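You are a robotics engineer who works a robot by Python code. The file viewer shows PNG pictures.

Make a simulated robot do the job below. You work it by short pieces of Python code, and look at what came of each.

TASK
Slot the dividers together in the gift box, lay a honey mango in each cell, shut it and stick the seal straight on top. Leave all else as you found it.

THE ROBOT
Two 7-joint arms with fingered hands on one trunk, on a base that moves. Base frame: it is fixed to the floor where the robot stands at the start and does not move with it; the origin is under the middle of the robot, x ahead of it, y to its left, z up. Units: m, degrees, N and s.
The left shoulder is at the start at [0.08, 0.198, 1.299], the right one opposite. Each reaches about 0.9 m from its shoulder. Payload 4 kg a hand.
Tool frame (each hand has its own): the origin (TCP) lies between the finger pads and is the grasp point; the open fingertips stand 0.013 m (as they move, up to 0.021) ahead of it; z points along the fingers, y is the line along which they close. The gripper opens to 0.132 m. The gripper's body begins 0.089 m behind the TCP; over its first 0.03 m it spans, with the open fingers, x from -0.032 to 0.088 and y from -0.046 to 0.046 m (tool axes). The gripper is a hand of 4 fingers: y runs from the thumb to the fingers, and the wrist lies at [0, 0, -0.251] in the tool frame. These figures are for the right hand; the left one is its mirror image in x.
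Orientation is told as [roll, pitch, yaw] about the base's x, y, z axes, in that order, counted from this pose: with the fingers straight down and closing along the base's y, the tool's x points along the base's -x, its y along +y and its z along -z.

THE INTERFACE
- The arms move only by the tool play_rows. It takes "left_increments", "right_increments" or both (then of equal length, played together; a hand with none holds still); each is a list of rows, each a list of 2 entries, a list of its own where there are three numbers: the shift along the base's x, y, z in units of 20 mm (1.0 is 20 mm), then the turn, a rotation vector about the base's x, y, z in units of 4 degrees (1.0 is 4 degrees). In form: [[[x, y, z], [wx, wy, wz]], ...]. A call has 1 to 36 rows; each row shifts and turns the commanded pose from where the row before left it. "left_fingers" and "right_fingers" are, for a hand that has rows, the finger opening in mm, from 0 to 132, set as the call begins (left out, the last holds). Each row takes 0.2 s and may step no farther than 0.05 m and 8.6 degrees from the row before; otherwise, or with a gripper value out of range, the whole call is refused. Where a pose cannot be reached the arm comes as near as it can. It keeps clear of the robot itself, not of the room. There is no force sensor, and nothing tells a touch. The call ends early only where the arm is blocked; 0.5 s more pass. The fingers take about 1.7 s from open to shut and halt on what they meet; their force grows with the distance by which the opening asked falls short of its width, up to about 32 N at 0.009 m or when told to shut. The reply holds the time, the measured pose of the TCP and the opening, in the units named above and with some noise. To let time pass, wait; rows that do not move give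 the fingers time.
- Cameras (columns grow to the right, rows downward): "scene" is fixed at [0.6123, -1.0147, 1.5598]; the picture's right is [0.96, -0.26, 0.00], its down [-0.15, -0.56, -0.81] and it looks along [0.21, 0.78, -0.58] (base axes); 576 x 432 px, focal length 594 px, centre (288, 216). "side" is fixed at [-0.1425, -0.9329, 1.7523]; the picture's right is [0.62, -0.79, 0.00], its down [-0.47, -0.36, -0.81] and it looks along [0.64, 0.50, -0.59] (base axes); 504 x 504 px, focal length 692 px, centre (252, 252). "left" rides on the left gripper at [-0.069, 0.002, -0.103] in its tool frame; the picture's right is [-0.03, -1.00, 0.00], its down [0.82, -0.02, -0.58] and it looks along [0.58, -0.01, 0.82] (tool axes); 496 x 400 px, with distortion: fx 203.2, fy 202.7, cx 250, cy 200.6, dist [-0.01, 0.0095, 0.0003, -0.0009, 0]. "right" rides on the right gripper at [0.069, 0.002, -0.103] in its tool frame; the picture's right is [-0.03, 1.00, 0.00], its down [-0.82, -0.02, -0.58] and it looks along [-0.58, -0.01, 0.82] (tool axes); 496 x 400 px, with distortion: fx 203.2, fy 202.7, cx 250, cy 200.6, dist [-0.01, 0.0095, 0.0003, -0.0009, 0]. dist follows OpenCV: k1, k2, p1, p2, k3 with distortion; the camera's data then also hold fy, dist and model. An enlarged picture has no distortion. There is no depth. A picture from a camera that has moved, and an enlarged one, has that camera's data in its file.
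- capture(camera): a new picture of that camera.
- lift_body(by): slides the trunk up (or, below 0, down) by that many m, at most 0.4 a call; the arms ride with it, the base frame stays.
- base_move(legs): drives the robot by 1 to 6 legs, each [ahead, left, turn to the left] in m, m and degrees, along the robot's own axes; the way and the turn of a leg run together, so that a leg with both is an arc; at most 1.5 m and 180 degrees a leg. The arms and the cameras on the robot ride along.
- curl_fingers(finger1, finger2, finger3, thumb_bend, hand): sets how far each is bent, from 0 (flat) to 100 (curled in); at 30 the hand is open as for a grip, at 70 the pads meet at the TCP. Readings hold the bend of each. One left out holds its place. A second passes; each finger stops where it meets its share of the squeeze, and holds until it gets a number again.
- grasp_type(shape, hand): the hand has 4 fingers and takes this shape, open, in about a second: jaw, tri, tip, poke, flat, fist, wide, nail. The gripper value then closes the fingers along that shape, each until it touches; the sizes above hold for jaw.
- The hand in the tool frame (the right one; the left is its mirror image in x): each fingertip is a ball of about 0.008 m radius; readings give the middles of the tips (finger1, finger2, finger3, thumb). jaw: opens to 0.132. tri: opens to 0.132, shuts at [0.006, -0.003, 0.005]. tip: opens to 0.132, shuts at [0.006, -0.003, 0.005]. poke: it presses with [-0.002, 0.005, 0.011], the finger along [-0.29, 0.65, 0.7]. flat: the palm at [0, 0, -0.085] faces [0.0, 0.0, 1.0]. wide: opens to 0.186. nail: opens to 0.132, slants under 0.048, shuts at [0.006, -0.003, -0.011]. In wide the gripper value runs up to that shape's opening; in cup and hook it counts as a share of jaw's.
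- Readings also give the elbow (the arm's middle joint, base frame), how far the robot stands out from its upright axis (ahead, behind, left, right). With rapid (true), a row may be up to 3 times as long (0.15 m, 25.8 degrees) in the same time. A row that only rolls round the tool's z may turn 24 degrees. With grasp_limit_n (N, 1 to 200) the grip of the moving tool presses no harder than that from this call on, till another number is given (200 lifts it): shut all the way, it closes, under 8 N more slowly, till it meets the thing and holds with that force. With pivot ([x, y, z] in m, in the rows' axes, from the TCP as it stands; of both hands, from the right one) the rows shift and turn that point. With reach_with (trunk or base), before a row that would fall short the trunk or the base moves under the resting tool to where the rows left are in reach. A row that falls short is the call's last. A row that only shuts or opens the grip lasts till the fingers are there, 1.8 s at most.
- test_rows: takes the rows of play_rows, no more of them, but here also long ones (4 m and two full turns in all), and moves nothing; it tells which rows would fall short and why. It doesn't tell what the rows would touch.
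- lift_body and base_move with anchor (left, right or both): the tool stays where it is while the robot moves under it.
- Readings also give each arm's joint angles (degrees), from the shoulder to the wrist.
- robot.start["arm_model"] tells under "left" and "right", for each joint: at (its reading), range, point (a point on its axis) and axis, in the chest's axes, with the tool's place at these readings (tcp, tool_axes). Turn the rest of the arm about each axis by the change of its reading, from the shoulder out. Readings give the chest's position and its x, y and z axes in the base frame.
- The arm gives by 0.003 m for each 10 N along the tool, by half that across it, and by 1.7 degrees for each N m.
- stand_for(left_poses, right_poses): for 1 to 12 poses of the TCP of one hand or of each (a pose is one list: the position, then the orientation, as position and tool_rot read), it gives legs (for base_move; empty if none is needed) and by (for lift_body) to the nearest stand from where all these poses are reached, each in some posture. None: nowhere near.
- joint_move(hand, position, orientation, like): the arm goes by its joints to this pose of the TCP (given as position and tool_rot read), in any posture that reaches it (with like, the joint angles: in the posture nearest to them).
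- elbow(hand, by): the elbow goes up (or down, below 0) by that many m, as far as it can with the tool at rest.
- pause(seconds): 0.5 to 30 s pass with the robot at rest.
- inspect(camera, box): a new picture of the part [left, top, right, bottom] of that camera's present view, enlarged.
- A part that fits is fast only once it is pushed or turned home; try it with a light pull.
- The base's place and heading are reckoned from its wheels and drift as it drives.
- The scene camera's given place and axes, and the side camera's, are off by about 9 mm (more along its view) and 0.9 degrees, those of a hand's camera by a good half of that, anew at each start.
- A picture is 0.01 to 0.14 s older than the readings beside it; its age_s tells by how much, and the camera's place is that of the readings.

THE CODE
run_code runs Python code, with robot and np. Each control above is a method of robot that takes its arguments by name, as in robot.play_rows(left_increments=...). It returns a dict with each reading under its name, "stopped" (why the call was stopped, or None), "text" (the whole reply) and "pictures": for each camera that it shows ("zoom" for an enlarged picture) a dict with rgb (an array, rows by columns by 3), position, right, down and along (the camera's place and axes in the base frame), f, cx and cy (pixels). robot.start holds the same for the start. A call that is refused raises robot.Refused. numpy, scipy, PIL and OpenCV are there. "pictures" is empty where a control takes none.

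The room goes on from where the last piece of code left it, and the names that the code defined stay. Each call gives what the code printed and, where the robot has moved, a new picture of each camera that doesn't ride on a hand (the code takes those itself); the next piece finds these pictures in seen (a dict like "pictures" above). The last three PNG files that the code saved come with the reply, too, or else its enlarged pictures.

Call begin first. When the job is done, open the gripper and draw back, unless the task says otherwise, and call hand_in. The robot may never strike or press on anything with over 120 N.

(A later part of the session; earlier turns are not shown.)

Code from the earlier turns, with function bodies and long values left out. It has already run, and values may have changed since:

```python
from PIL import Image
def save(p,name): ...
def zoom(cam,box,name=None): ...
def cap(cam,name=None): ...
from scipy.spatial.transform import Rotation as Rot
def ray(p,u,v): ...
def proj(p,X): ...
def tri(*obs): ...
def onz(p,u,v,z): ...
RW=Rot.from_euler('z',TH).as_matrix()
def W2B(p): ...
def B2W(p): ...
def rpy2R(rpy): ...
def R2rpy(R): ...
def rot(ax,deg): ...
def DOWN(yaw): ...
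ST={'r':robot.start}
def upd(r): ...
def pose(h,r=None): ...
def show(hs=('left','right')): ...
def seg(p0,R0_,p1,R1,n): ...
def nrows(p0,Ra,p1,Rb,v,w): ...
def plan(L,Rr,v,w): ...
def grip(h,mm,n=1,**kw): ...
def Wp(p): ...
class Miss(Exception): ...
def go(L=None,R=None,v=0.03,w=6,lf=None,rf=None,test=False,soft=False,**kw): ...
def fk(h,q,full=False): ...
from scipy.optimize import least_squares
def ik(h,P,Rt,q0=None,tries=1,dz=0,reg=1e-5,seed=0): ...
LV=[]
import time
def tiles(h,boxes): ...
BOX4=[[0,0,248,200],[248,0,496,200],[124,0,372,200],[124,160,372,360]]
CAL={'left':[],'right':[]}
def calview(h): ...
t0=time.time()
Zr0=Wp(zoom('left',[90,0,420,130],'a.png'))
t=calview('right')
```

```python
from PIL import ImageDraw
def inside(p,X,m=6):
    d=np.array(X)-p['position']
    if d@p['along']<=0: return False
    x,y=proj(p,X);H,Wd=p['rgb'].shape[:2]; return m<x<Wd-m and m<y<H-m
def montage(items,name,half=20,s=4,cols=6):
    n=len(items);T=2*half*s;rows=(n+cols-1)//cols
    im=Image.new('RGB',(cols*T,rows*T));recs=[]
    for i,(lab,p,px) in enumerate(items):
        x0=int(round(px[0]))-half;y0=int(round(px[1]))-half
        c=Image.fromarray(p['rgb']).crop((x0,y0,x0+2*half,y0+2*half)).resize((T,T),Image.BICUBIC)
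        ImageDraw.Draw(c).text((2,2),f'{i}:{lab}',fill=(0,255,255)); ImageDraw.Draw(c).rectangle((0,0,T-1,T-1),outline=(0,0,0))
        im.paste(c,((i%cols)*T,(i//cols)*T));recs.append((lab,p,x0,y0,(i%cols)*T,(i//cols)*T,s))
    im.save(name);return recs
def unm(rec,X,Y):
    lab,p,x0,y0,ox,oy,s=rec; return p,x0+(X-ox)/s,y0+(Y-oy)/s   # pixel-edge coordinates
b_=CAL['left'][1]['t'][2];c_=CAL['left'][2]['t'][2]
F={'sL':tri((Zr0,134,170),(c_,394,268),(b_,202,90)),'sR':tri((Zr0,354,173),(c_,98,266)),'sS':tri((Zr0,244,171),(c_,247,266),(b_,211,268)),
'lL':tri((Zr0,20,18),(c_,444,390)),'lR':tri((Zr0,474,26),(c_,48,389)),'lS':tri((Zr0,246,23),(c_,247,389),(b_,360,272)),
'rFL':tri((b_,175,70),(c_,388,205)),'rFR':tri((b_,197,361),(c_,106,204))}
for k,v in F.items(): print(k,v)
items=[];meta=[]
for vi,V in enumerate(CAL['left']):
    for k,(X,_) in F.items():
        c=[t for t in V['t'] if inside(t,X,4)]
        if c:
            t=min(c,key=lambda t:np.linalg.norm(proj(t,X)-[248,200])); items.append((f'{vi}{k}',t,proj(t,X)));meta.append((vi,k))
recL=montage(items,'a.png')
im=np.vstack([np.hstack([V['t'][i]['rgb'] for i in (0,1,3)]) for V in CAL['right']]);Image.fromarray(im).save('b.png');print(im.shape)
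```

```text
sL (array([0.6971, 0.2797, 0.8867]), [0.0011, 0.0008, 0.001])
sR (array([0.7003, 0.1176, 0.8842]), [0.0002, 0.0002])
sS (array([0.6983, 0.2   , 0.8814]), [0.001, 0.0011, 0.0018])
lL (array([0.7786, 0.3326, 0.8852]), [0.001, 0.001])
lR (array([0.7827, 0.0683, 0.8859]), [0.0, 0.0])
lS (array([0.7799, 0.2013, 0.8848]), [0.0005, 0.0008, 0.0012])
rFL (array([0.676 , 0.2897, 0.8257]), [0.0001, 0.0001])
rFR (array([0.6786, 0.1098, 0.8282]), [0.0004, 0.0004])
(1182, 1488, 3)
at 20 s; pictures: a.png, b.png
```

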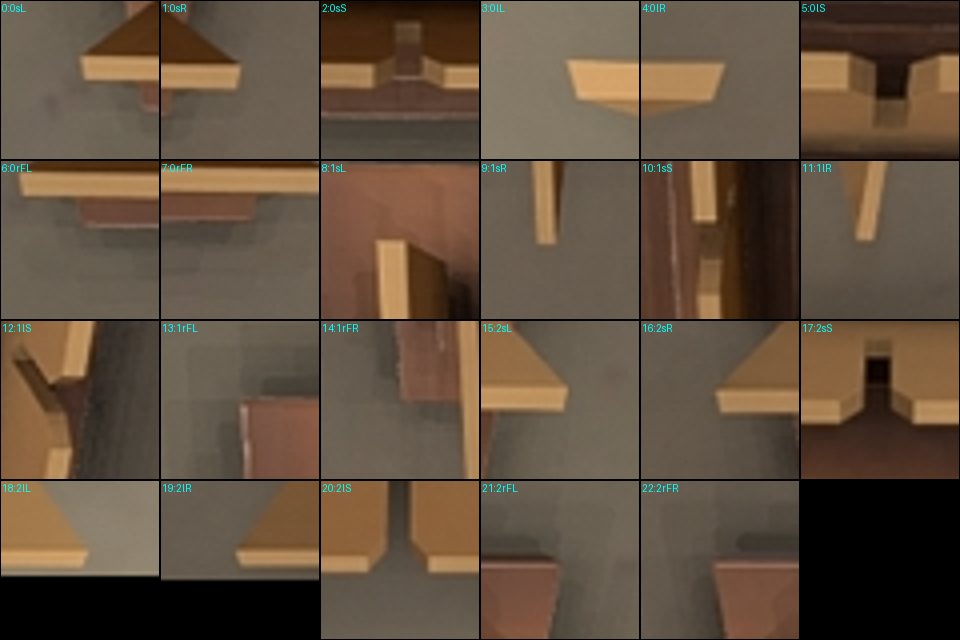

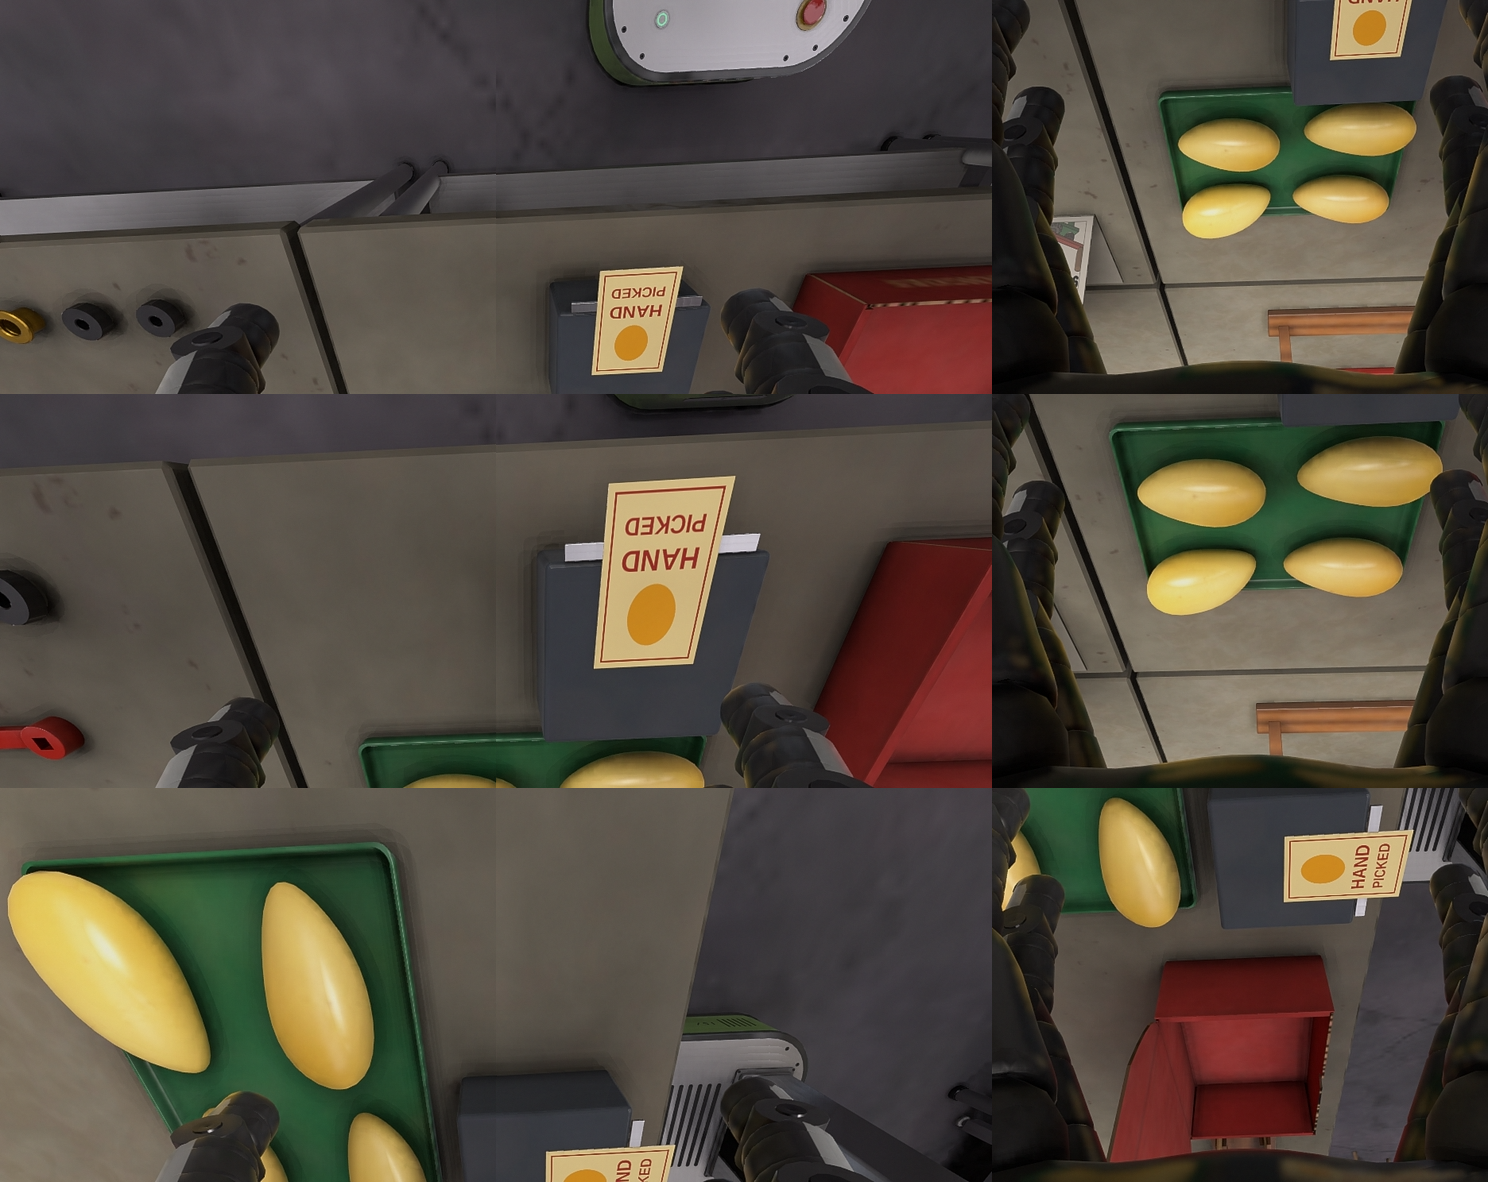

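```python
picksL=[(82,68),(240,77),(407,76),(572,80),(720,82),(889,72),(81,226),(254,220),(391,240),(546,244),(707,256),(865,240),(67,414),(242,402),(402,401),(566,400),(719,402),(877,413),(85,559),(239,557),(399,563),(559,565),(715,565)]
OBS={'left':[],'right':[]}
for (vi,k),rec,pk in zip(meta,recL,picksL):
    if k in('sS','lS') and vi==1: continue
    OBS['left'].append((k,CAL['left'][vi]['pose'])+unm(rec,*pk))
PL=[([0.66,0.2,1.01],rot('y',-40)@DOWN(180)),([0.72,0.14,1.0],rot('x',-35)@DOWN(180)),([0.72,0.26,1.0],rot('x',35)@DOWN(180))]
PR=[([0.65,-0.53,1.02],rot('y',-40)@DOWN(0)),([0.68,-0.57,1.02],rot('x',35)@DOWN(0)),([0.68,-0.50,1.03],rot('x',-25)@DOWN(0))]
go(R=([0.68,-0.60,1.03],DOWN(0)),w=8)
go(L=[PL[0],PL[2],PL[1]],R=PR,test=True)
```

```text
right joints allow a turn about the tool's z of: [180.0, -190.0]
left hand would fall short: row 7 (row 7: joint 5 at its end (1 is at the shoulder); short by 0.005 m and 5.0 degrees; another posture of the arm reaches the last pose; with reach_with the robot looks for a place from which the rows are in reach)
right hand would fall short: row 7 (row 7: joint 5 at its end (1 is at the shoulder); short by 0.008 m and 5.0 degrees; another posture of the arm reaches the last pose; with reach_with the robot looks for a place from which the rows are in reach)
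left fingertips at the last pose, as now bent (base frame): [[0.678, 0.199, 1.038], [0.713, 0.205, 1.037], [0.692, 0.325, 0.953], [0.656, 0.318, 0.953]]
right fingertips at the last pose, as now bent (base frame): [[0.73, -0.312, 0.993], [0.765, -0.305, 0.993], [0.789, -0.437, 1.055], [0.753, -0.444, 1.055]]
at 23 s; pictures: scene, side
```

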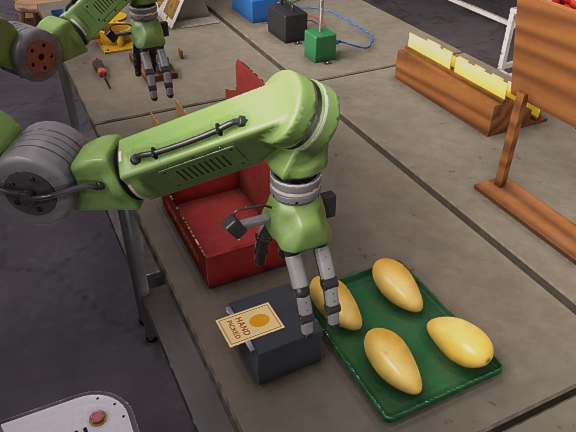

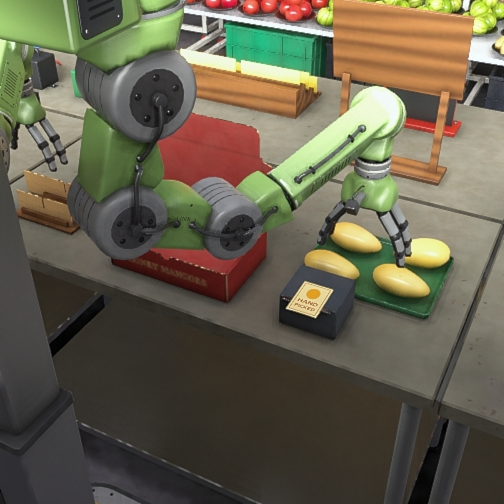

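```python
PL=[([0.66,0.2,1.0],rot('y',-40)@DOWN(180)),([0.72,0.25,0.99],rot('x',-40)@DOWN(180)),([0.70,0.2,0.96],rot('y',20)@DOWN(180))]
PR=[([0.62,-0.53,1.0],rot('y',-40)@DOWN(0)),([0.66,-0.56,1.02],rot('x',40)@DOWN(0)),([0.66,-0.53,0.99],rot('y',15)@DOWN(0))]
for i in range(3):
    go(L=PL[i],R=PR[i],w=8); upd(robot.pause(seconds=0.5))
    calview('left');calview('right')
show()
items=[];meta=[]
for vi,V in enumerate(CAL['left']):
    if vi<3: continue
    for k,(X,_) in F.items():
        c=[t for t in V['t'] if inside(t,X,4)]
        if c:
            t=min(c,key=lambda t:np.linalg.norm(proj(t,X)-[248,200])); items.append((f'{vi}{k}',t,proj(t,X)));meta.append((vi,k))
recL=montage(items,'a.png')
t0_=CAL['right'][0]['t'][1];t1_=CAL['right'][1]['t'][1];t2_=CAL['right'][2]['t'][3]
G={'fR':tri((t0_,104,271),(t1_,113,90),(t2_,421,42)),'fL':tri((t0_,187,267),(t1_,239,82),(t2_,409,108)),'bL':tri((t0_,167,372),(t1_,197,270),(t2_,292,114)),'bR':tri((t0_,96,375),(t1_,98,274),(t2_,292,48))}
print(G)
items=[];metaR=[]
for vi,V in enumerate(CAL['right']):
    for k,(X,_) in G.items():
        c=[t for t in V['t'] if inside(t,X,4)]
        if c:
            t=min(c,key=lambda t:np.linalg.norm(proj(t,X)-[248,200])); items.append((f'{vi}{k}',t,proj(t,X)));metaR.append((vi,k))
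recR=montage(items,'b.png')
```

```text
right hand out of reach, approached as far as the arm can: row 5 (row 5: joint 5 at its end (1 is at the shoulder); short by 0.003 m and 1.0 degrees)
left joints allow a turn about the tool's z of: [180.0, -160.0]
right joints allow a turn about the tool's z of: [150.0, -190.0]
OFF left [ 0.0067 -0.0004  0.0003] 7.9
OFF right [ 0.0126 -0.0151  0.0035] 8.0
left W [0.6667 0.1996 1.0003] rpyW [ -0.4  32.1 179.7] w 0.1319 j [44.5, -19.9, 32.3, 106.1, 163.7, 115.3, 13.2] elb [0.3304 0.0005 1.099 ]
right W [ 0.6326 -0.5451  1.0035] rpyW [ -0.  -32.   -0.4] w 0.132 j [38.0, -39.6, 41.6, 113.7, 164.0, 108.8, 21.8] elb [ 0.2666 -0.3674  1.1202]
t 24.2 base [0.2727, -0.1624, 10.4] chest [ 0.2399 -0.2094  1.4144]
Traceback (most recent call last):
  File "code15", line 5, in <module>
    go(L=PL[i],R=PR[i],w=8); upd(robot.pause(seconds=0.5))
    ~~^^^^^^^^^^^^^^^^^^^^^
  File "code7", line 22, in go
    if (bad or r.get('stopped')) and not soft: show(); raise Miss('move missed')
                                                       ^^^^^^^^^^^^^^^^^^^^^^^^^
Miss: move missed
at 24 s; pictures: scene, side
```

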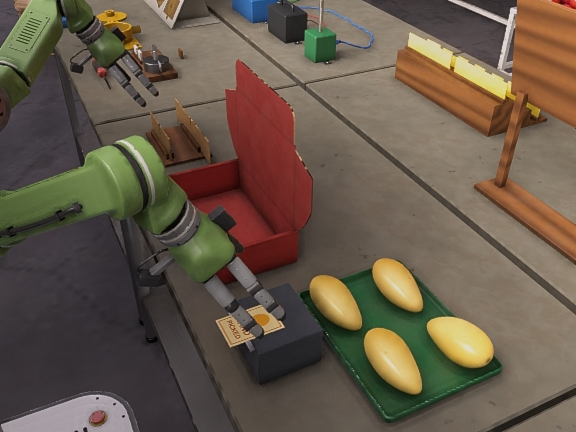

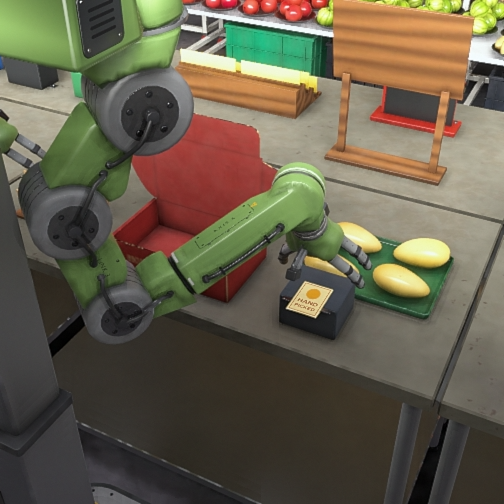

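```python
for i in range(3):
    if i>0: go(L=PL[i],R=PR[i],w=8,soft=True)
    upd(robot.pause(seconds=0.5))
    calview('left');calview('right')
show()
items=[];meta=[]
for vi,V in enumerate(CAL['left']):
    if vi<3: continue
    for k,(X,_) in F.items():
        c=[t for t in V['t'] if inside(t,X,4)]
        if c:
            t=min(c,key=lambda t:np.linalg.norm(proj(t,X)-[248,200])); items.append((f'{vi}{k}',t,proj(t,X)));meta.append((vi,k))
recL=montage(items,'a.png')
t0_=CAL['right'][0]['t'][1];t1_=CAL['right'][1]['t'][1];t2_=CAL['right'][2]['t'][3]
G={'fR':tri((t0_,104,271),(t1_,113,90),(t2_,421,42)),'fL':tri((t0_,187,267),(t1_,239,82),(t2_,409,108)),'bL':tri((t0_,167,372),(t1_,197,270),(t2_,292,114)),'bR':tri((t0_,96,375),(t1_,98,274),(t2_,292,48))}
print(G)
items=[];metaR=[]
for vi,V in enumerate(CAL['right']):
    for k,(X,_) in G.items():
        c=[t for t in V['t'] if inside(t,X,4)]
        if c:
            t=min(c,key=lambda t:np.linalg.norm(proj(t,X)-[248,200])); items.append((f'{vi}{k}',t,proj(t,X)));metaR.append((vi,k))
recR=montage(items,'b.png')
```

```text
left joints allow a turn about the tool's z of: [160.0, -190.0]
right joints allow a turn about the tool's z of: [190.0, -160.0]
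left joints allow a turn about the tool's z of: [190.0, -180.0]
right joints allow a turn about the tool's z of: [170.0, -190.0]
left W [0.7002 0.199  0.9633] rpyW [  0.1 -20.1 179.6] w 0.1319 j [24.1, 15.1, 41.9, 38.2, 110.0, 149.2, 2.0] elb [0.5028 0.0734 1.2099]
right W [ 0.6603 -0.5317  0.9911] rpyW [ 0.3 15.1  0.5] w 0.132 j [17.4, -17.7, 81.2, 34.3, 116.2, 146.7, 11.9] elb [ 0.4279 -0.4414  1.2303]
t 30.1 base [0.2727, -0.1624, 10.4] chest [ 0.2425 -0.2088  1.4331]
{'fR': (array([ 0.6023, -0.5488,  0.8945]), [0.0007, 0.0011, 0.0007]), 'fL': (array([ 0.6002, -0.4906,  0.8969]), [0.0009, 0.0012, 0.0005]), 'bL': (array([ 0.6899, -0.4869,  0.8954]), [0.001, 0.0013, 0.0004]), 'bR': (array([ 0.6916, -0.5464,  0.8945]), [0.0007, 0.001, 0.0004])}
at 30 s; pictures: scene, side, a.png, b.png
```

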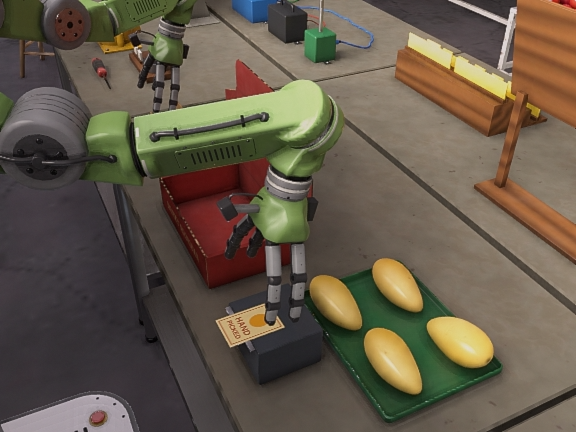

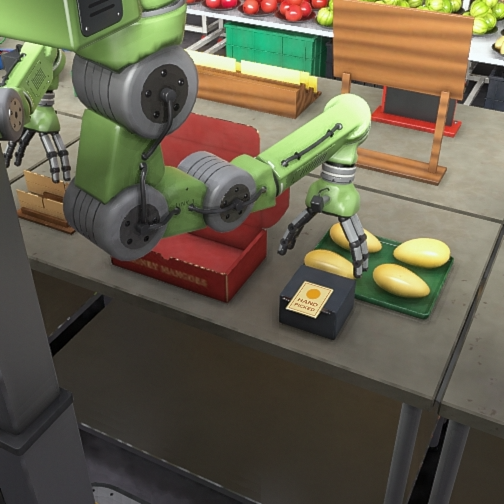

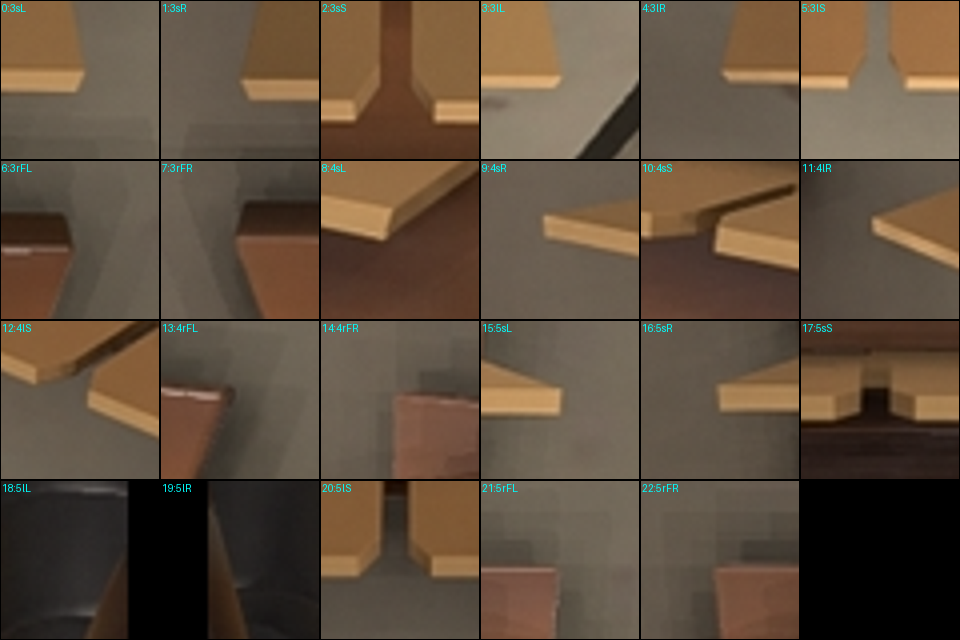

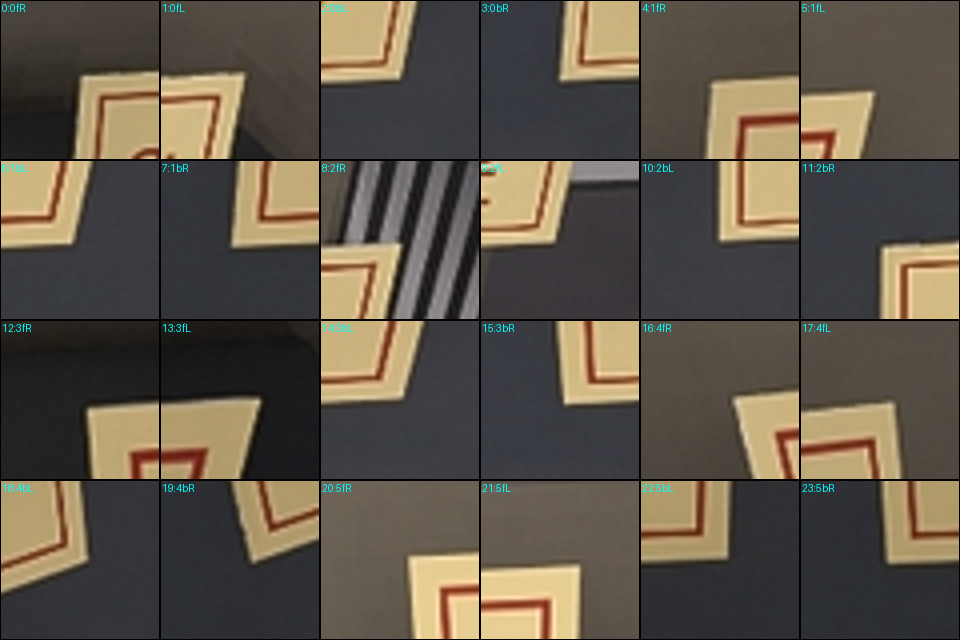

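```python
picksL2=[(81,81),(245,89),(395,111),(560,81),(724,75),(877,81),(73,248),(236,237),(388,224),(544,225),(683,232),(873,224),(63,386),(222,396),(397,395),(561,400),(720,398),(875,408),None,None,(395,566),(557,568),(717,568)]
for (vi,k),rec,pk in zip(meta,recL,picksL2):
    if pk: OBS['left'].append((k,CAL['left'][vi]['pose'])+unm(rec,*pk))
picksR=[(81,76),(246,73),(401,78),(560,81),(711,82),(874,92),(73,243),(232,247),(401,244),(555,241),(720,241),(882,246),(87,409),(261,399),(403,397),(565,405),(733,398),(894,403),(88,560),(252,563),(408,557),(580,566),(727,558),(888,563)]
for (vi,k),rec,pk in zip(metaR,recR,picksR): OBS['right'].append((k,CAL['right'][vi]['pose'])+unm(rec,*pk))
COR={'left':np.zeros(6),'right':np.zeros(6)}
def corr(p,c):
    C=np.c_[p['right'],p['down'],p['along']]; q=dict(p)
    q['position']=p['position']+C@c[:3]; C2=C@Rot.from_rotvec(c[3:6]).as_matrix()
    q['right'],q['down'],q['along']=C2.T; return q
PTS={}
for h,init in(('left',F),('right',G)):
    ks=list(init); nv=len(CAL[h]); vid={id(V['pose']):i for i,V in enumerate(CAL[h])}
    def f(x):
        c=x[:6];X=x[6:6+3*len(ks)].reshape(-1,3);dv=x[6+3*len(ks):].reshape(nv,6);res=[]
        for k,ps,p,u,v in OBS[h]:
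            res+=list((proj(corr(p,c+dv[vid[id(ps)]]),X[ks.index(k)])-[u,v])/0.4)
        return np.r_[res,c[:3]/0.004,c[3:]/0.007,(dv[:,:3]/0.0004).ravel(),(dv[:,3:]/0.002).ravel()]
    x0=np.r_[np.zeros(6),np.concatenate([init[k][0] for k in ks]),np.zeros(6*nv)]
    s=least_squares(f,x0,loss='soft_l1',x_scale=0.001)
    cov=np.linalg.inv(s.jac.T@s.jac)
    COR[h]=s.x[:6];print(h,'mm',s.x[:3]*1000,'deg',np.degrees(s.x[3:6]),'sd',np.sqrt(np.diag(cov))[:9]*1000,'rms',np.sqrt(np.mean(s.fun[:2*len(OBS[h])]**2))*0.4)
    print(s.x[6+3*len(ks):].reshape(nv,6)*1000)
    for i,k in enumerate(ks): PTS[k]=s.x[6+3*i:9+3*i];print(k,PTS[k])
def HC(h,name=None): return corr(Wp(cap(h,name)),COR[h])
def HZ(h,box,name=None): return corr(Wp(zoom(h,box,name)),COR[h])
```

```text
left mm [ 0.6304 -0.3557  3.7888] deg [-0.0917 -0.1567 -0.0629] sd [0.4406 0.7105 1.8805 1.8293 2.3147 2.802  0.4037 0.8999 0.9604] rms 0.1671775560441331
[[ 0.0428  0.1269  0.0484 -0.5701 -0.8348  0.5931]
 [ 0.1233 -0.0714 -0.0442  0.6003  2.3904 -0.566 ]
 [-0.0511 -0.4322  0.8636  1.2374 -1.3662  1.0477]
 [-0.0958  0.088  -0.0025 -0.4004 -0.0482 -0.7279]
 [ 0.0272  0.2566 -0.0754 -1.4797  0.8525 -0.7076]
 [-0.0377 -0.0635 -0.3488  0.3826 -0.6054  0.3143]]
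sL [0.6972 0.2774 0.8892]
sR [0.6995 0.1207 0.8893]
sS [0.6984 0.1992 0.8892]
lL [0.7754 0.328  0.8887]
lR [0.7788 0.0725 0.8894]
lS [0.7772 0.2004 0.8889]
rFL [0.6777 0.2869 0.8296]
rFR [0.6804 0.1105 0.8299]
right mm [-1.1015  0.0123 -2.8118] deg [-0.0358  0.1141  0.3012] sd [0.9252 0.9358 1.286  3.0429 3.1087 4.1863 0.882  0.7223 1.0026] rms 0.13070882165734932
[[-0.0687 -0.0341  0.0386  0.1921 -0.4898 -0.225 ]
 [ 0.4591 -0.0539 -0.0256  0.6167  1.9619  0.9299]
 [-0.0398 -0.1221 -0.0941  0.9181  0.0182 -0.0547]
 [-0.0819  0.2049 -0.2966 -0.9973  0.0743  0.3477]
 [-0.0338  0.0633  0.3516 -1.0271 -0.4236  0.0097]
 [-0.0934 -0.0408  0.03    0.1408 -0.4581 -0.5993]]
fR [ 0.6011 -0.5484  0.895 ]
fL [ 0.5996 -0.4879  0.8951]
bL [ 0.69   -0.4857  0.8951]
bR [ 0.6916 -0.5461  0.8951]
at 30 s; pictures: none, as the robot has not moved
```

```python
go(L=([0.6984,0.1992,0.97],DOWN(180)),R=([0.68,-0.56,1.04],DOWN(0)),w=8)
HL=rot('x',-90)@DOWN(180); HR=rot('x',90)@DOWN(0)
print(HL[:,2],HR[:,2])
for u,z in [(0.66,1.08),(0.66,1.2)]:
    for h,Rm,vv in(('left',HL,-0.19),('right',HR,-0.23)):
        print(h,u,z,ik(h,[u,vv,z],Rm,tries=5))
go(L=[([0.66,0.1,1.05],DOWN(180)),([0.66,-0.17,1.10],HL)],R=[([0.66,-0.52,1.05],DOWN(0)),([0.66,-0.27,1.10],HR)],test=True,v=0.04,w=8)
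```

```text
left joints allow a turn about the tool's z of: [190.0, -170.0]
right joints allow a turn about the tool's z of: [180.0, -190.0]
[ 0. -1. -0.] [ 0.  1. -0.]
left 0.66 1.08 (array([  11.7283,   -2.3757,    7.0884,   89.3909, -134.5863,  127.4922,   48.7817]), np.float64(6.3605742966559335e-06))
right 0.66 1.08 (array([  12.6615,   -2.4689,    6.975 ,   89.5419, -134.9887,  128.3492,   48.2261]), np.float64(6.508285608281298e-06))
left 0.66 1.2 (array([  11.7094,   -2.3396,   12.8377,  105.246 , -129.0332,  125.5974,   72.0041]), np.float64(4.621857764868903e-06))
right 0.66 1.2 (array([  12.6801,   -2.4901,   12.808 ,  105.3692, -129.1495,  126.3464,   71.5637]), np.float64(4.706201940658093e-06))
left hand would fall short: row 12, 13, 14, 15, 16 (row 12: joint 5, 6 at its end (1 is at the shoulder); short by 0.016 m and 5.0 degrees; another posture of the arm reaches the last pose; with reach_with the robot looks for a place from which the rows are in reach)
right hand would fall short: row 12, 13, 14, 15, 16 (row 12: joint 5, 6 at its end (1 is at the shoulder); short by 0.01 m and 4.0 degrees; another posture of the arm reaches the last pose; with reach_with the robot looks for a place from which the rows are in reach)
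left fingertips at the last pose, as now bent (base frame): [[0.663, -0.057, 1.176], [0.698, -0.051, 1.176], [0.699, -0.051, 1.028], [0.663, -0.058, 1.028]]
right fingertips at the last pose, as now bent (base frame): [[0.678, -0.145, 1.176], [0.713, -0.138, 1.176], [0.713, -0.139, 1.028], [0.678, -0.145, 1.028]]
at 31 s; pictures: scene, side
```

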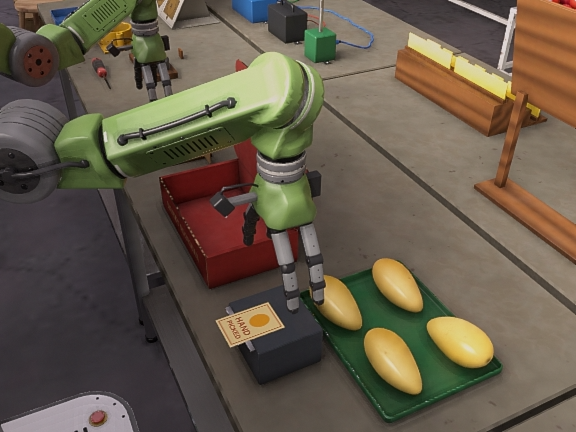

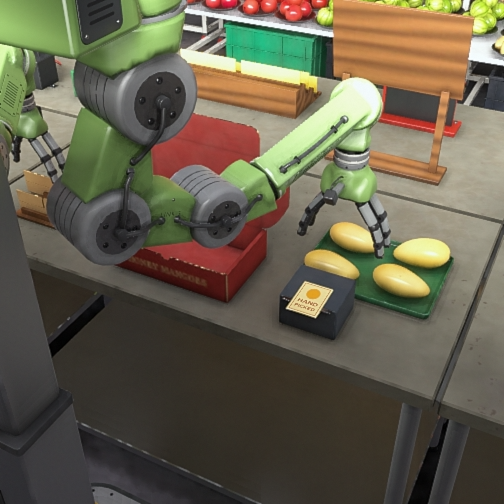

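```python
for h,P,Rm in [('left',[0.6984,0.1992,0.88],DOWN(180)),('left',[0.6984,0.1992,0.88],DOWN(90)),('left',[0.66,-0.19,1.1],HL),('left',[0.725,-0.11,0.87],rot('x',-20)@DOWN(90)),('right',[0.66,-0.23,1.1],HR),('right',[0.725,-0.19,0.88],DOWN(0)),('right',[0.8,-0.6,0.86],DOWN(90)),('right',[0.8,-0.6,0.86],DOWN(-90)),('right',[0.92,-0.7,0.86],DOWN(0))]:
    print(h,P,np.round(R2rpy(Rm)))
    for q0 in([20,0,50,60,120,145,0],[20,0,50,60,-110,-145,0],[20,0,50,60,-60,-120,0]):
        q,e=ik(h,P,Rm,q0=q0); print('   ',np.round(q),round(e,4))
print(robot.joint_move.__doc__)
```

```text
left [0.6984, 0.1992, 0.88] [  0.   0. 180.]
    [ 29.   1.  33.  61. 141. 117.  22.] 0.0
    [  24.   33.  -26.    2. -164.  -99. -172.] 0.4108
    [  29.   -3.   43.   53.   37. -113.  -82.] 0.0
left [0.6984, 0.1992, 0.88] [ 0.  0. 90.]
    [ 29.  -2.  41.  54. 142. 114. -67.] 0.0
    [ 30.  -9.  82.   2.  28. -87. 172.] 0.0124
    [  34.   25.  -26.   99.   42. -111.  172.] 0.0529
left [0.66, -0.19, 1.1] [ 90.   0. 180.]
    [ 11. -13.  93.   2. 164. 164.  -3.] 0.1269
    [   6.   19.  -12.   62. -164. -164.  -26.] 0.14
    [   6.   19.  -12.   62. -164. -164.  -26.] 0.14
left [0.725, -0.11, 0.87] [ 0. 20. 90.]
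    [ -2.  -5.  35.  62. 164. 111. -34.] 0.0
    [  11.   36.  -22.    2. -164. -164. -172.] 0.4072
    [ 10.  16. -26.  92.  65. -90. 172.] 0.1138
right [0.66, -0.23, 1.1] [90.  0.  0.]
    [ 12. -14.  93.   2. 164. 164.  -3.] 0.1257
    [   7.   18.  -12.   64. -164. -164.  -25.] 0.139
    [   7.   18.  -12.   64. -164. -164.  -25.] 0.139
right [0.725, -0.19, 0.88] [0. 0. 0.]
    [-28.   9.  26.  59. 142. 116.  80.] 0.0
    [ -35.   41.  -26.    2. -164.  -61. -172.] 0.3165
    [ -28.    3.   44.   43.   35. -109.  -27.] 0.0
right [0.8, -0.6, 0.86] [ 0.  0. 90.]
    [ 22.  26.  20.  36. 150.  99. -52.] 0.0
    [  46.   34.  -12.   13. -164. -164. -172.] 0.5113
    [ 23.  77. -26.   2.  20. -66. 172.] 0.0188
right [0.8, -0.6, 0.86] [  0.   0. -90.]
    [ 22.  28.  13.  43. 149. 102. 126.] 0.0
    [ 22.  25.  27.  30.  29. -97.   7.] 0.0
    [ 22.  24.  27.  29.  29. -96.   7.] 0.0
right [0.92, -0.7, 0.86] [0. 0. 0.]
    [ 26.  62. -12.  19. 162.  66.  46.] 0.0637
    [  19.   51.  -26.    2. -164.  -66. -172.] 0.4354
    [ 26.  62. -12.  19.  18. -66. -98.] 0.0636
None
at 31 s; pictures: none, as the robot has not moved
```

```python
for h,P,Rm in [('left',[0.6984,0.1992,1.0],DOWN(180)),('left',[0.66,-0.19,1.1],HL),('left',[0.777,0.28,0.88],rot('x',-20)@DOWN(270)),('left',[0.725,-0.11,0.87],rot('x',-20)@DOWN(270)),('left',[0.725,-0.11,0.87],rot('x',-20)@DOWN(90)),('right',[0.66,-0.23,1.1],HR),('right',[0.725,-0.19,0.98],DOWN(0)),('right',[0.8,-0.6,0.86],DOWN(-90)),('right',[0.725,-0.25,0.86],DOWN(-90)),('right',[0.725,-0.25,0.86],DOWN(90))]:
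    print(h,P,np.round(R2rpy(Rm)))
    for q0 in([20,0,50,60,60,-130,-60],[20,0,50,60,100,-130,-60]):
        q,e=ik(h,P,Rm,q0=q0); print('   ',np.round(q),round(e,4))
show()
# path of a straight joint-space change of wrist posture
for h in('left','right'):
    P,Rm=pose(h); qa=np.array(ST['r'][h+'_joint angles']); qb,e=ik(h,P,Rm,q0=[*qa[:4],180-qa[4],-qa[5],qa[6]-80]); print(h,qb,e)
    for s in np.linspace(0,1,7): p_,R_=fk(h,qa+(qb-qa)*s); print('   ',p_,R_[:,2])
```

```text
left [0.6984, 0.1992, 1.0] [  0.   0. 180.]
    [  29.   -5.   55.   61.   56. -143.  -62.] 0.0
    [  29.   -2.   47.   68.   60. -148.  -58.] 0.0
left [0.66, -0.19, 1.1] [ 90.   0. 180.]
    [  12.  -23.   51.   61.  135. -128.  -45.] 0.0
    [  12.  -22.   49.   62.  135. -128.  -45.] 0.0
left [0.777, 0.28, 0.88] [  0. -20. -90.]
    [ 39.  62. -12.  19.  44. -94. -15.] 0.0147
    [ 39.  62. -12.  19.  44. -94. -15.] 0.0147
left [0.725, -0.11, 0.87] [  0. -20. -90.]
    [  -2.  -11.   51.   47.   53. -105.   34.] 0.0
    [  -2.  -10.   48.   50.   54. -106.   35.] 0.0
left [0.725, -0.11, 0.87] [ 0. 20. 90.]
    [  -2.   -3.   30.   66.   57. -113. -140.] 0.0
    [  -2.   -2.   27.   68.   57. -113. -140.] 0.0
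right [0.66, -0.23, 1.1] [90.  0.  0.]
    [  13.  -23.   51.   61.  136. -128.  -45.] 0.0
    [  13.  -23.   50.   62.  136. -128.  -45.] 0.0
right [0.725, -0.19, 0.98] [0. 0. 0.]
    [ -28.   -1.   55.   50.   48. -132.  -14.] 0.0
    [ -28.    1.   49.   56.   51. -135.  -11.] 0.0
right [0.8, -0.6, 0.86] [  0.   0. -90.]
    [ 22.  25.  23.  34.  30. -98.   8.] 0.0
    [ 22.  26.  21.  36.  30. -99.   8.] 0.0
right [0.725, -0.25, 0.86] [  0.   0. -90.]
    [ -21.   -3.   44.   46.   34. -107.   55.] 0.0
    [ -21.   -2.   41.   50.   35. -108.   56.] 0.0
right [0.725, -0.25, 0.86] [ 0.  0. 90.]
    [ -21.    2.   30.   59.   37. -112. -122.] 0.0
    [ -21.    4.   27.   62.   37. -113. -122.] 0.0
left W [0.698  0.1989 0.9672] rpyW [   0.     0.1 -179.9] w 0.1319 j [29.0, -2.1, 43.4, 67.4, 126.8, 139.2, 7.6] elb [0.4311 0.0511 1.1532]
right W [ 0.6802 -0.5613  1.0376] rpyW [ 0.1  0.  -0.1] w 0.132 j [23.5, -25.3, 85.0, 50.0, 124.8, 141.8, 11.5] elb [ 0.4035 -0.4412  1.2231]
t 31.2 base [0.2727, -0.1624, 10.4] chest [ 0.2406 -0.2095  1.4265]
left [  28.7191   -2.2507   44.2419   66.1585   52.71   -138.2976  -66.1121] 2.766904827789012e-07
    [0.6964 0.1997 0.9684] [ 0.0044 -0.0017 -1.    ]
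    [0.7205 0.386  1.0525] [ 0.0988  0.7401 -0.6652]
    [0.802  0.4276 1.2171] [ 0.4211  0.907  -0.0094]
    [0.9041 0.3168 1.2986] [0.826  0.467  0.3157]
    [0.9467 0.1718 1.2172] [ 0.9941 -0.1089 -0.0067]
    [0.8694 0.1232 1.0521] [ 0.6854 -0.302  -0.6627]
    [0.698  0.1989 0.9672] [ 0.0018 -0.     -1.    ]
right [  23.5764  -25.2705   86.1224   47.9265   53.9954 -139.848   -59.3793] 4.04488046732462e-07
    [ 0.6781 -0.5601  1.0391] [-0.0012  0.0013 -1.    ]
    [ 0.718  -0.7449  1.1238] [ 0.1565 -0.7331 -0.662 ]
    [ 0.8032 -0.7794  1.2901] [ 0.4942 -0.8694  0.0009]
    [ 0.8956 -0.6584  1.3726] [ 0.861  -0.3871  0.33  ]
    [ 0.9253 -0.5088  1.2904] [0.9779 0.2093 0.0038]
    [ 0.8438 -0.4677  1.1234] [ 0.6523  0.3737 -0.6595]
    [ 0.6802 -0.5613  1.0376] [ 0.      0.0017 -1.    ]
at 31 s; pictures: none, as the robot has not moved
```

```python
def jmove(h,P,Rm,like):
    r=upd(robot.joint_move(hand=h,position=W2B(P).tolist(),orientation=R2rpy(RW@Rm).tolist(),like=[float(x) for x in like]))
    print([l for l in r['text'].split('\n') if not l.startswith(('t:','left_','right_','trunk travel','robot x','stands out','chest '))]); return r
go(L=([0.66,0.27,1.03],DOWN(180)),R=([0.66,-0.68,1.04],DOWN(0)),lf=40,rf=40)
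for h in('left','right'):
    P,Rm=pose(h); qa=np.array(ST['r'][h+'_joint angles']); qb,e=ik(h,P,Rm,q0=[*qa[:4],180-qa[4],-qa[5],qa[6]-80]); print(h,qb,e)
    jmove(h,P,Rm,qb); show([h])
```

```text
left joints allow a turn about the tool's z of: [180.0, -190.0]
right joints allow a turn about the tool's z of: [190.0, -170.0]
OFF left [0.0021 0.0008 0.0022] 0.1
OFF right [0.0006 0.0038 0.0002] 0.2
left [  39.2091   -4.5652   62.5167   54.5237   59.666  -147.4018  -69.639 ] 1.0307580037237282e-06
[]
left W [0.663  0.2714 1.0317] rpyW [ -0.1  -0.3 180. ] w 0.04 j [39.2, -8.8, 78.8, 40.1, 55.6, -142.4, -73.9] elb [0.4297 0.0814 1.2141]
t 39.8 base [0.2727, -0.1624, 10.4] chest [ 0.2418 -0.2091  1.4034]
right [  38.6797  -12.7664   88.5608   31.8102   52.6398 -138.1651  -75.8467] 2.7245135992332975e-07
STOPPED: stopped (right hand): the arm was blocked (arm near the robot's body); the commanded pose is now the measured one
["stopped (right hand): the arm was blocked (arm near the robot's body); the commanded pose is now the measured one"]
right W [ 0.5405 -0.7864  1.1479] rpyW [-113.   -20.6   -1.4] w 0.0398 j [30.4, -36.0, 58.5, 61.1, 39.8, 87.8, 100.4] elb [ 0.3202 -0.4072  1.1241]
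t 43.0 base [0.2726, -0.1624, 10.4] chest [ 0.2421 -0.2096  1.4015]
at 43 s; pictures: scene, side
```

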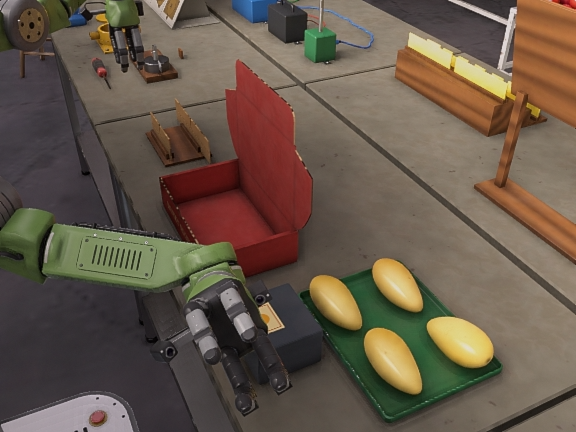

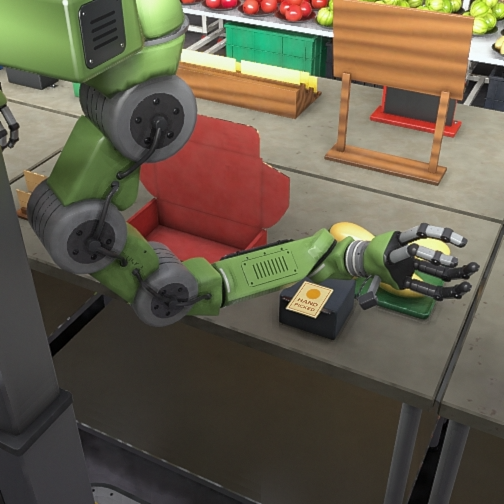

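```python
qa=np.array(ST['r']['right_joint angles'])
QS=[qa,np.array([30,-15,60,45,45,70,80.]),np.array([32,-12,65,40,50,-40,10.]),np.array([34,-10,72,42,54,-100,-40.]),np.array([34,-10,75,44,56,-142,-66.])]
for a_,b_ in zip(QS[:-1],QS[1:]):
    for s in np.linspace(0,1,4): p_,R_,pts=fk('right',a_+(b_-a_)*s,True); print('   ',p_,R_[:,2],'elb',pts[3],'wr',pts[5])
    print()
```

```text
[ 0.5376 -0.7863  1.1463] [-0.1611 -0.9168  0.3655] elb [ 0.3196 -0.4054  1.1244] wr [ 0.5782 -0.5559  1.0545]
    [ 0.5879 -0.8065  1.1611] [-0.0908 -0.9253  0.3683] elb [ 0.3498 -0.4229  1.1273] wr [ 0.6108 -0.574   1.0686]
    [ 0.6377 -0.8246  1.1804] [-0.0189 -0.9284  0.3713] elb [ 0.3795 -0.4399  1.1346] wr [ 0.6425 -0.5913  1.0871]
    [ 0.6864 -0.8403  1.2041] [ 0.054  -0.9257  0.3745] elb [ 0.4081 -0.4561  1.1461] wr [ 0.6728 -0.6077  1.1099]

    [ 0.6864 -0.8403  1.2041] [ 0.054  -0.9257  0.3745] elb [ 0.4081 -0.4561  1.1461] wr [ 0.6728 -0.6077  1.1099]
    [ 0.8156 -0.8122  1.1942] [ 0.5515 -0.7822  0.29  ] elb [ 0.4135 -0.4606  1.1522] wr [ 0.677  -0.6156  1.1213]
    [ 0.9005 -0.7453  1.1331] [ 0.8747 -0.4848  0.0003] elb [ 0.4186 -0.4652  1.1585] wr [ 0.6808 -0.6235  1.133 ]
    [ 0.9125 -0.6662  1.0463] [ 0.9092 -0.1391 -0.3925] elb [ 0.4234 -0.4697  1.165 ] wr [ 0.684  -0.6312  1.1449]

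    [ 0.9125 -0.6662  1.0463] [ 0.9092 -0.1391 -0.3925] elb [ 0.4234 -0.4697  1.165 ] wr [ 0.684  -0.6312  1.1449]
    [ 0.8945 -0.6371  1.0313] [ 0.8274  0.0066 -0.5616] elb [ 0.4273 -0.4738  1.1729] wr [ 0.6865 -0.6387  1.1724]
    [ 0.8597 -0.6196  1.0189] [ 0.685   0.1025 -0.7213] elb [ 0.4307 -0.4778  1.181 ] wr [ 0.6876 -0.6453  1.2001]
    [ 0.8119 -0.6167  1.0126] [ 0.4968  0.1369 -0.857 ] elb [ 0.4337 -0.4816  1.1892] wr [ 0.6871 -0.6511  1.2279]

    [ 0.8119 -0.6167  1.0126] [ 0.4968  0.1369 -0.857 ] elb [ 0.4337 -0.4816  1.1892] wr [ 0.6871 -0.6511  1.2279]
    [ 0.7702 -0.6185  1.0049] [ 0.3323  0.1288 -0.9343] elb [ 0.4344 -0.4821  1.1921] wr [ 0.6867 -0.6508  1.2397]
    [ 0.7265 -0.6284  1.0043] [ 0.1605  0.0876 -0.9832] elb [ 0.435  -0.4825  1.195 ] wr [ 0.6861 -0.6504  1.2514]
    [ 0.6829 -0.6459  1.0118] [-0.0095  0.0157 -0.9998] elb [ 0.4356 -0.4829  1.1979] wr [ 0.6852 -0.6498  1.263 ]
at 43 s; pictures: none, as the robot has not moved
```

```python
for q in QS[1:]:
    P,Rm=fk('right',q)
    r=jmove('right',P,Rm,q); show(['right'])
    if r.get('stopped'): break
```

```text
[]
right W [ 0.6862 -0.8403  1.2046] rpyW [-112.2    4.3    1.4] w 0.0398 j [30.0, -14.7, 58.9, 46.1, 45.0, 70.2, 79.5] elb [ 0.4078 -0.4573  1.1473]
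t 44.3 base [0.2727, -0.1624, 10.4] chest [ 0.2421 -0.2091  1.404 ]
[]
right W [ 0.9131 -0.6662  1.049 ] rpyW [  59.7   39.3 -119.1] w 0.0398 j [31.9, -10.5, 59.1, 45.5, 49.2, -40.8, 11.5] elb [ 0.4198 -0.4685  1.1639]
t 47.2 base [0.2727, -0.1624, 10.4] chest [ 0.2415 -0.2102  1.4117]
[]
right W [ 0.8116 -0.6185  1.0231] rpyW [ 29.1 -11.8 -54.5] w 0.0398 j [34.2, -9.3, 67.1, 46.6, 54.2, -100.1, -40.0] elb [ 0.4311 -0.4842  1.1975]
t 49.0 base [0.2727, -0.1624, 10.4] chest [ 0.2422 -0.2097  1.4214]
[]
right W [ 0.6844 -0.6462  1.032 ] rpyW [ 0.9  0.5 -2.3] w 0.0398 j [33.9, -10.7, 76.5, 42.8, 55.2, -140.9, -66.7] elb [ 0.4342 -0.4863  1.2203]
t 50.5 base [0.2727, -0.1624, 10.4] chest [ 0.2422 -0.2097  1.4214]
at 51 s; pictures: scene, side
```

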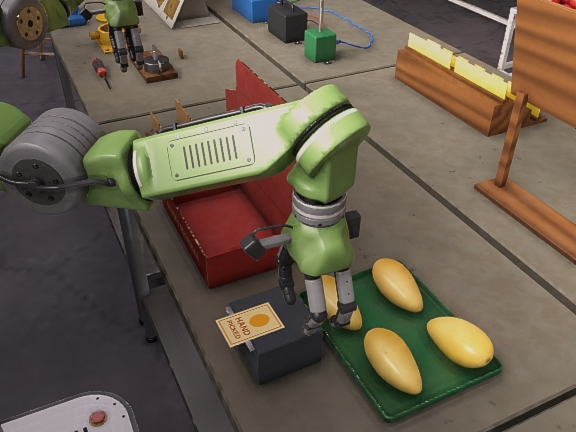

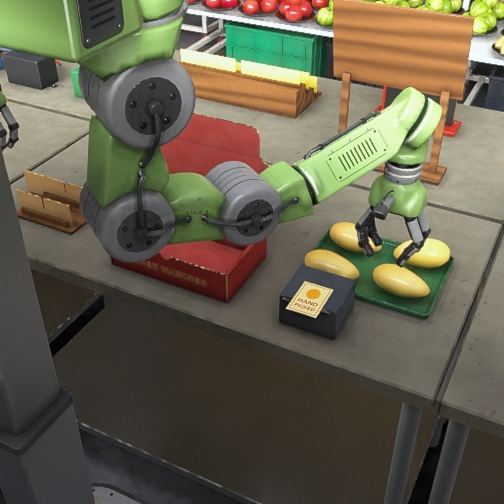

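```python
go(R=([0.66,-0.66,1.03],DOWN(-90)),w=8)
def SZ(cam,X,half,name=None):
    p=Wp(robot.start['pictures'][cam]); x,y=proj(p,X); asp=4/3 if cam=='scene' else 1
    H,Wd=p['rgb'].shape[:2]; x=np.clip(x,half*asp,Wd-half*asp); y=np.clip(y,half,H-half)
    return Wp(zoom(cam,[int(x-half*asp),int(y-half),int(x+half*asp),int(y+half)],name))
def sheet(ims,name,cols=3):
    h=max(i.shape[0] for i in ims);w=max(i.shape[1] for i in ims);rows=(len(ims)+cols-1)//cols
    o=np.zeros((rows*h,cols*w,3),np.uint8)
    for k,i in enumerate(ims): o[(k//cols)*h:(k//cols)*h+i.shape[0],(k%cols)*w:(k%cols)*w+i.shape[1]]=i
    Image.fromarray(o).save(name)
ims=[];hs=[]
for mm in (0,30,75):
    r=grip('right',mm); print(mm,r['right_gripper_width'],r['right_bend'],r['right_fingertips'])
    ims.append(SZ('scene',[0.66,-0.66,1.08],75)['rgb']); hs.append(cap('right')['rgb'])
sheet(ims,'a.png');sheet(hs,'b.png')
```

```text
right joints allow a turn about the tool's z of: [160.0, -210.0]
0 0.0 [71.0, 71.0, 71.0, 70.0] [[0.0184, 0.0062, 0.006], [-0.0185, 0.0049, 0.0036], [-0.0179, -0.0038, 0.0035], [0.0179, -0.004, 0.0053]]
30 0.029 [61.0, 61.0, 61.0, 61.0] [[0.0182, 0.024, 0.0059], [-0.0174, 0.0223, 0.0047], [-0.0175, -0.0226, 0.0051], [0.0175, -0.0227, 0.0049]]
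75 0.0749 [47.0, 48.0, 48.0, 48.0] [[0.0176, 0.0455, 0.0068], [-0.0188, 0.0443, 0.0055], [-0.018, -0.0449, 0.0052], [0.0189, -0.0454, 0.0059]]
at 57 s; pictures: scene, side, a.png, b.png
```

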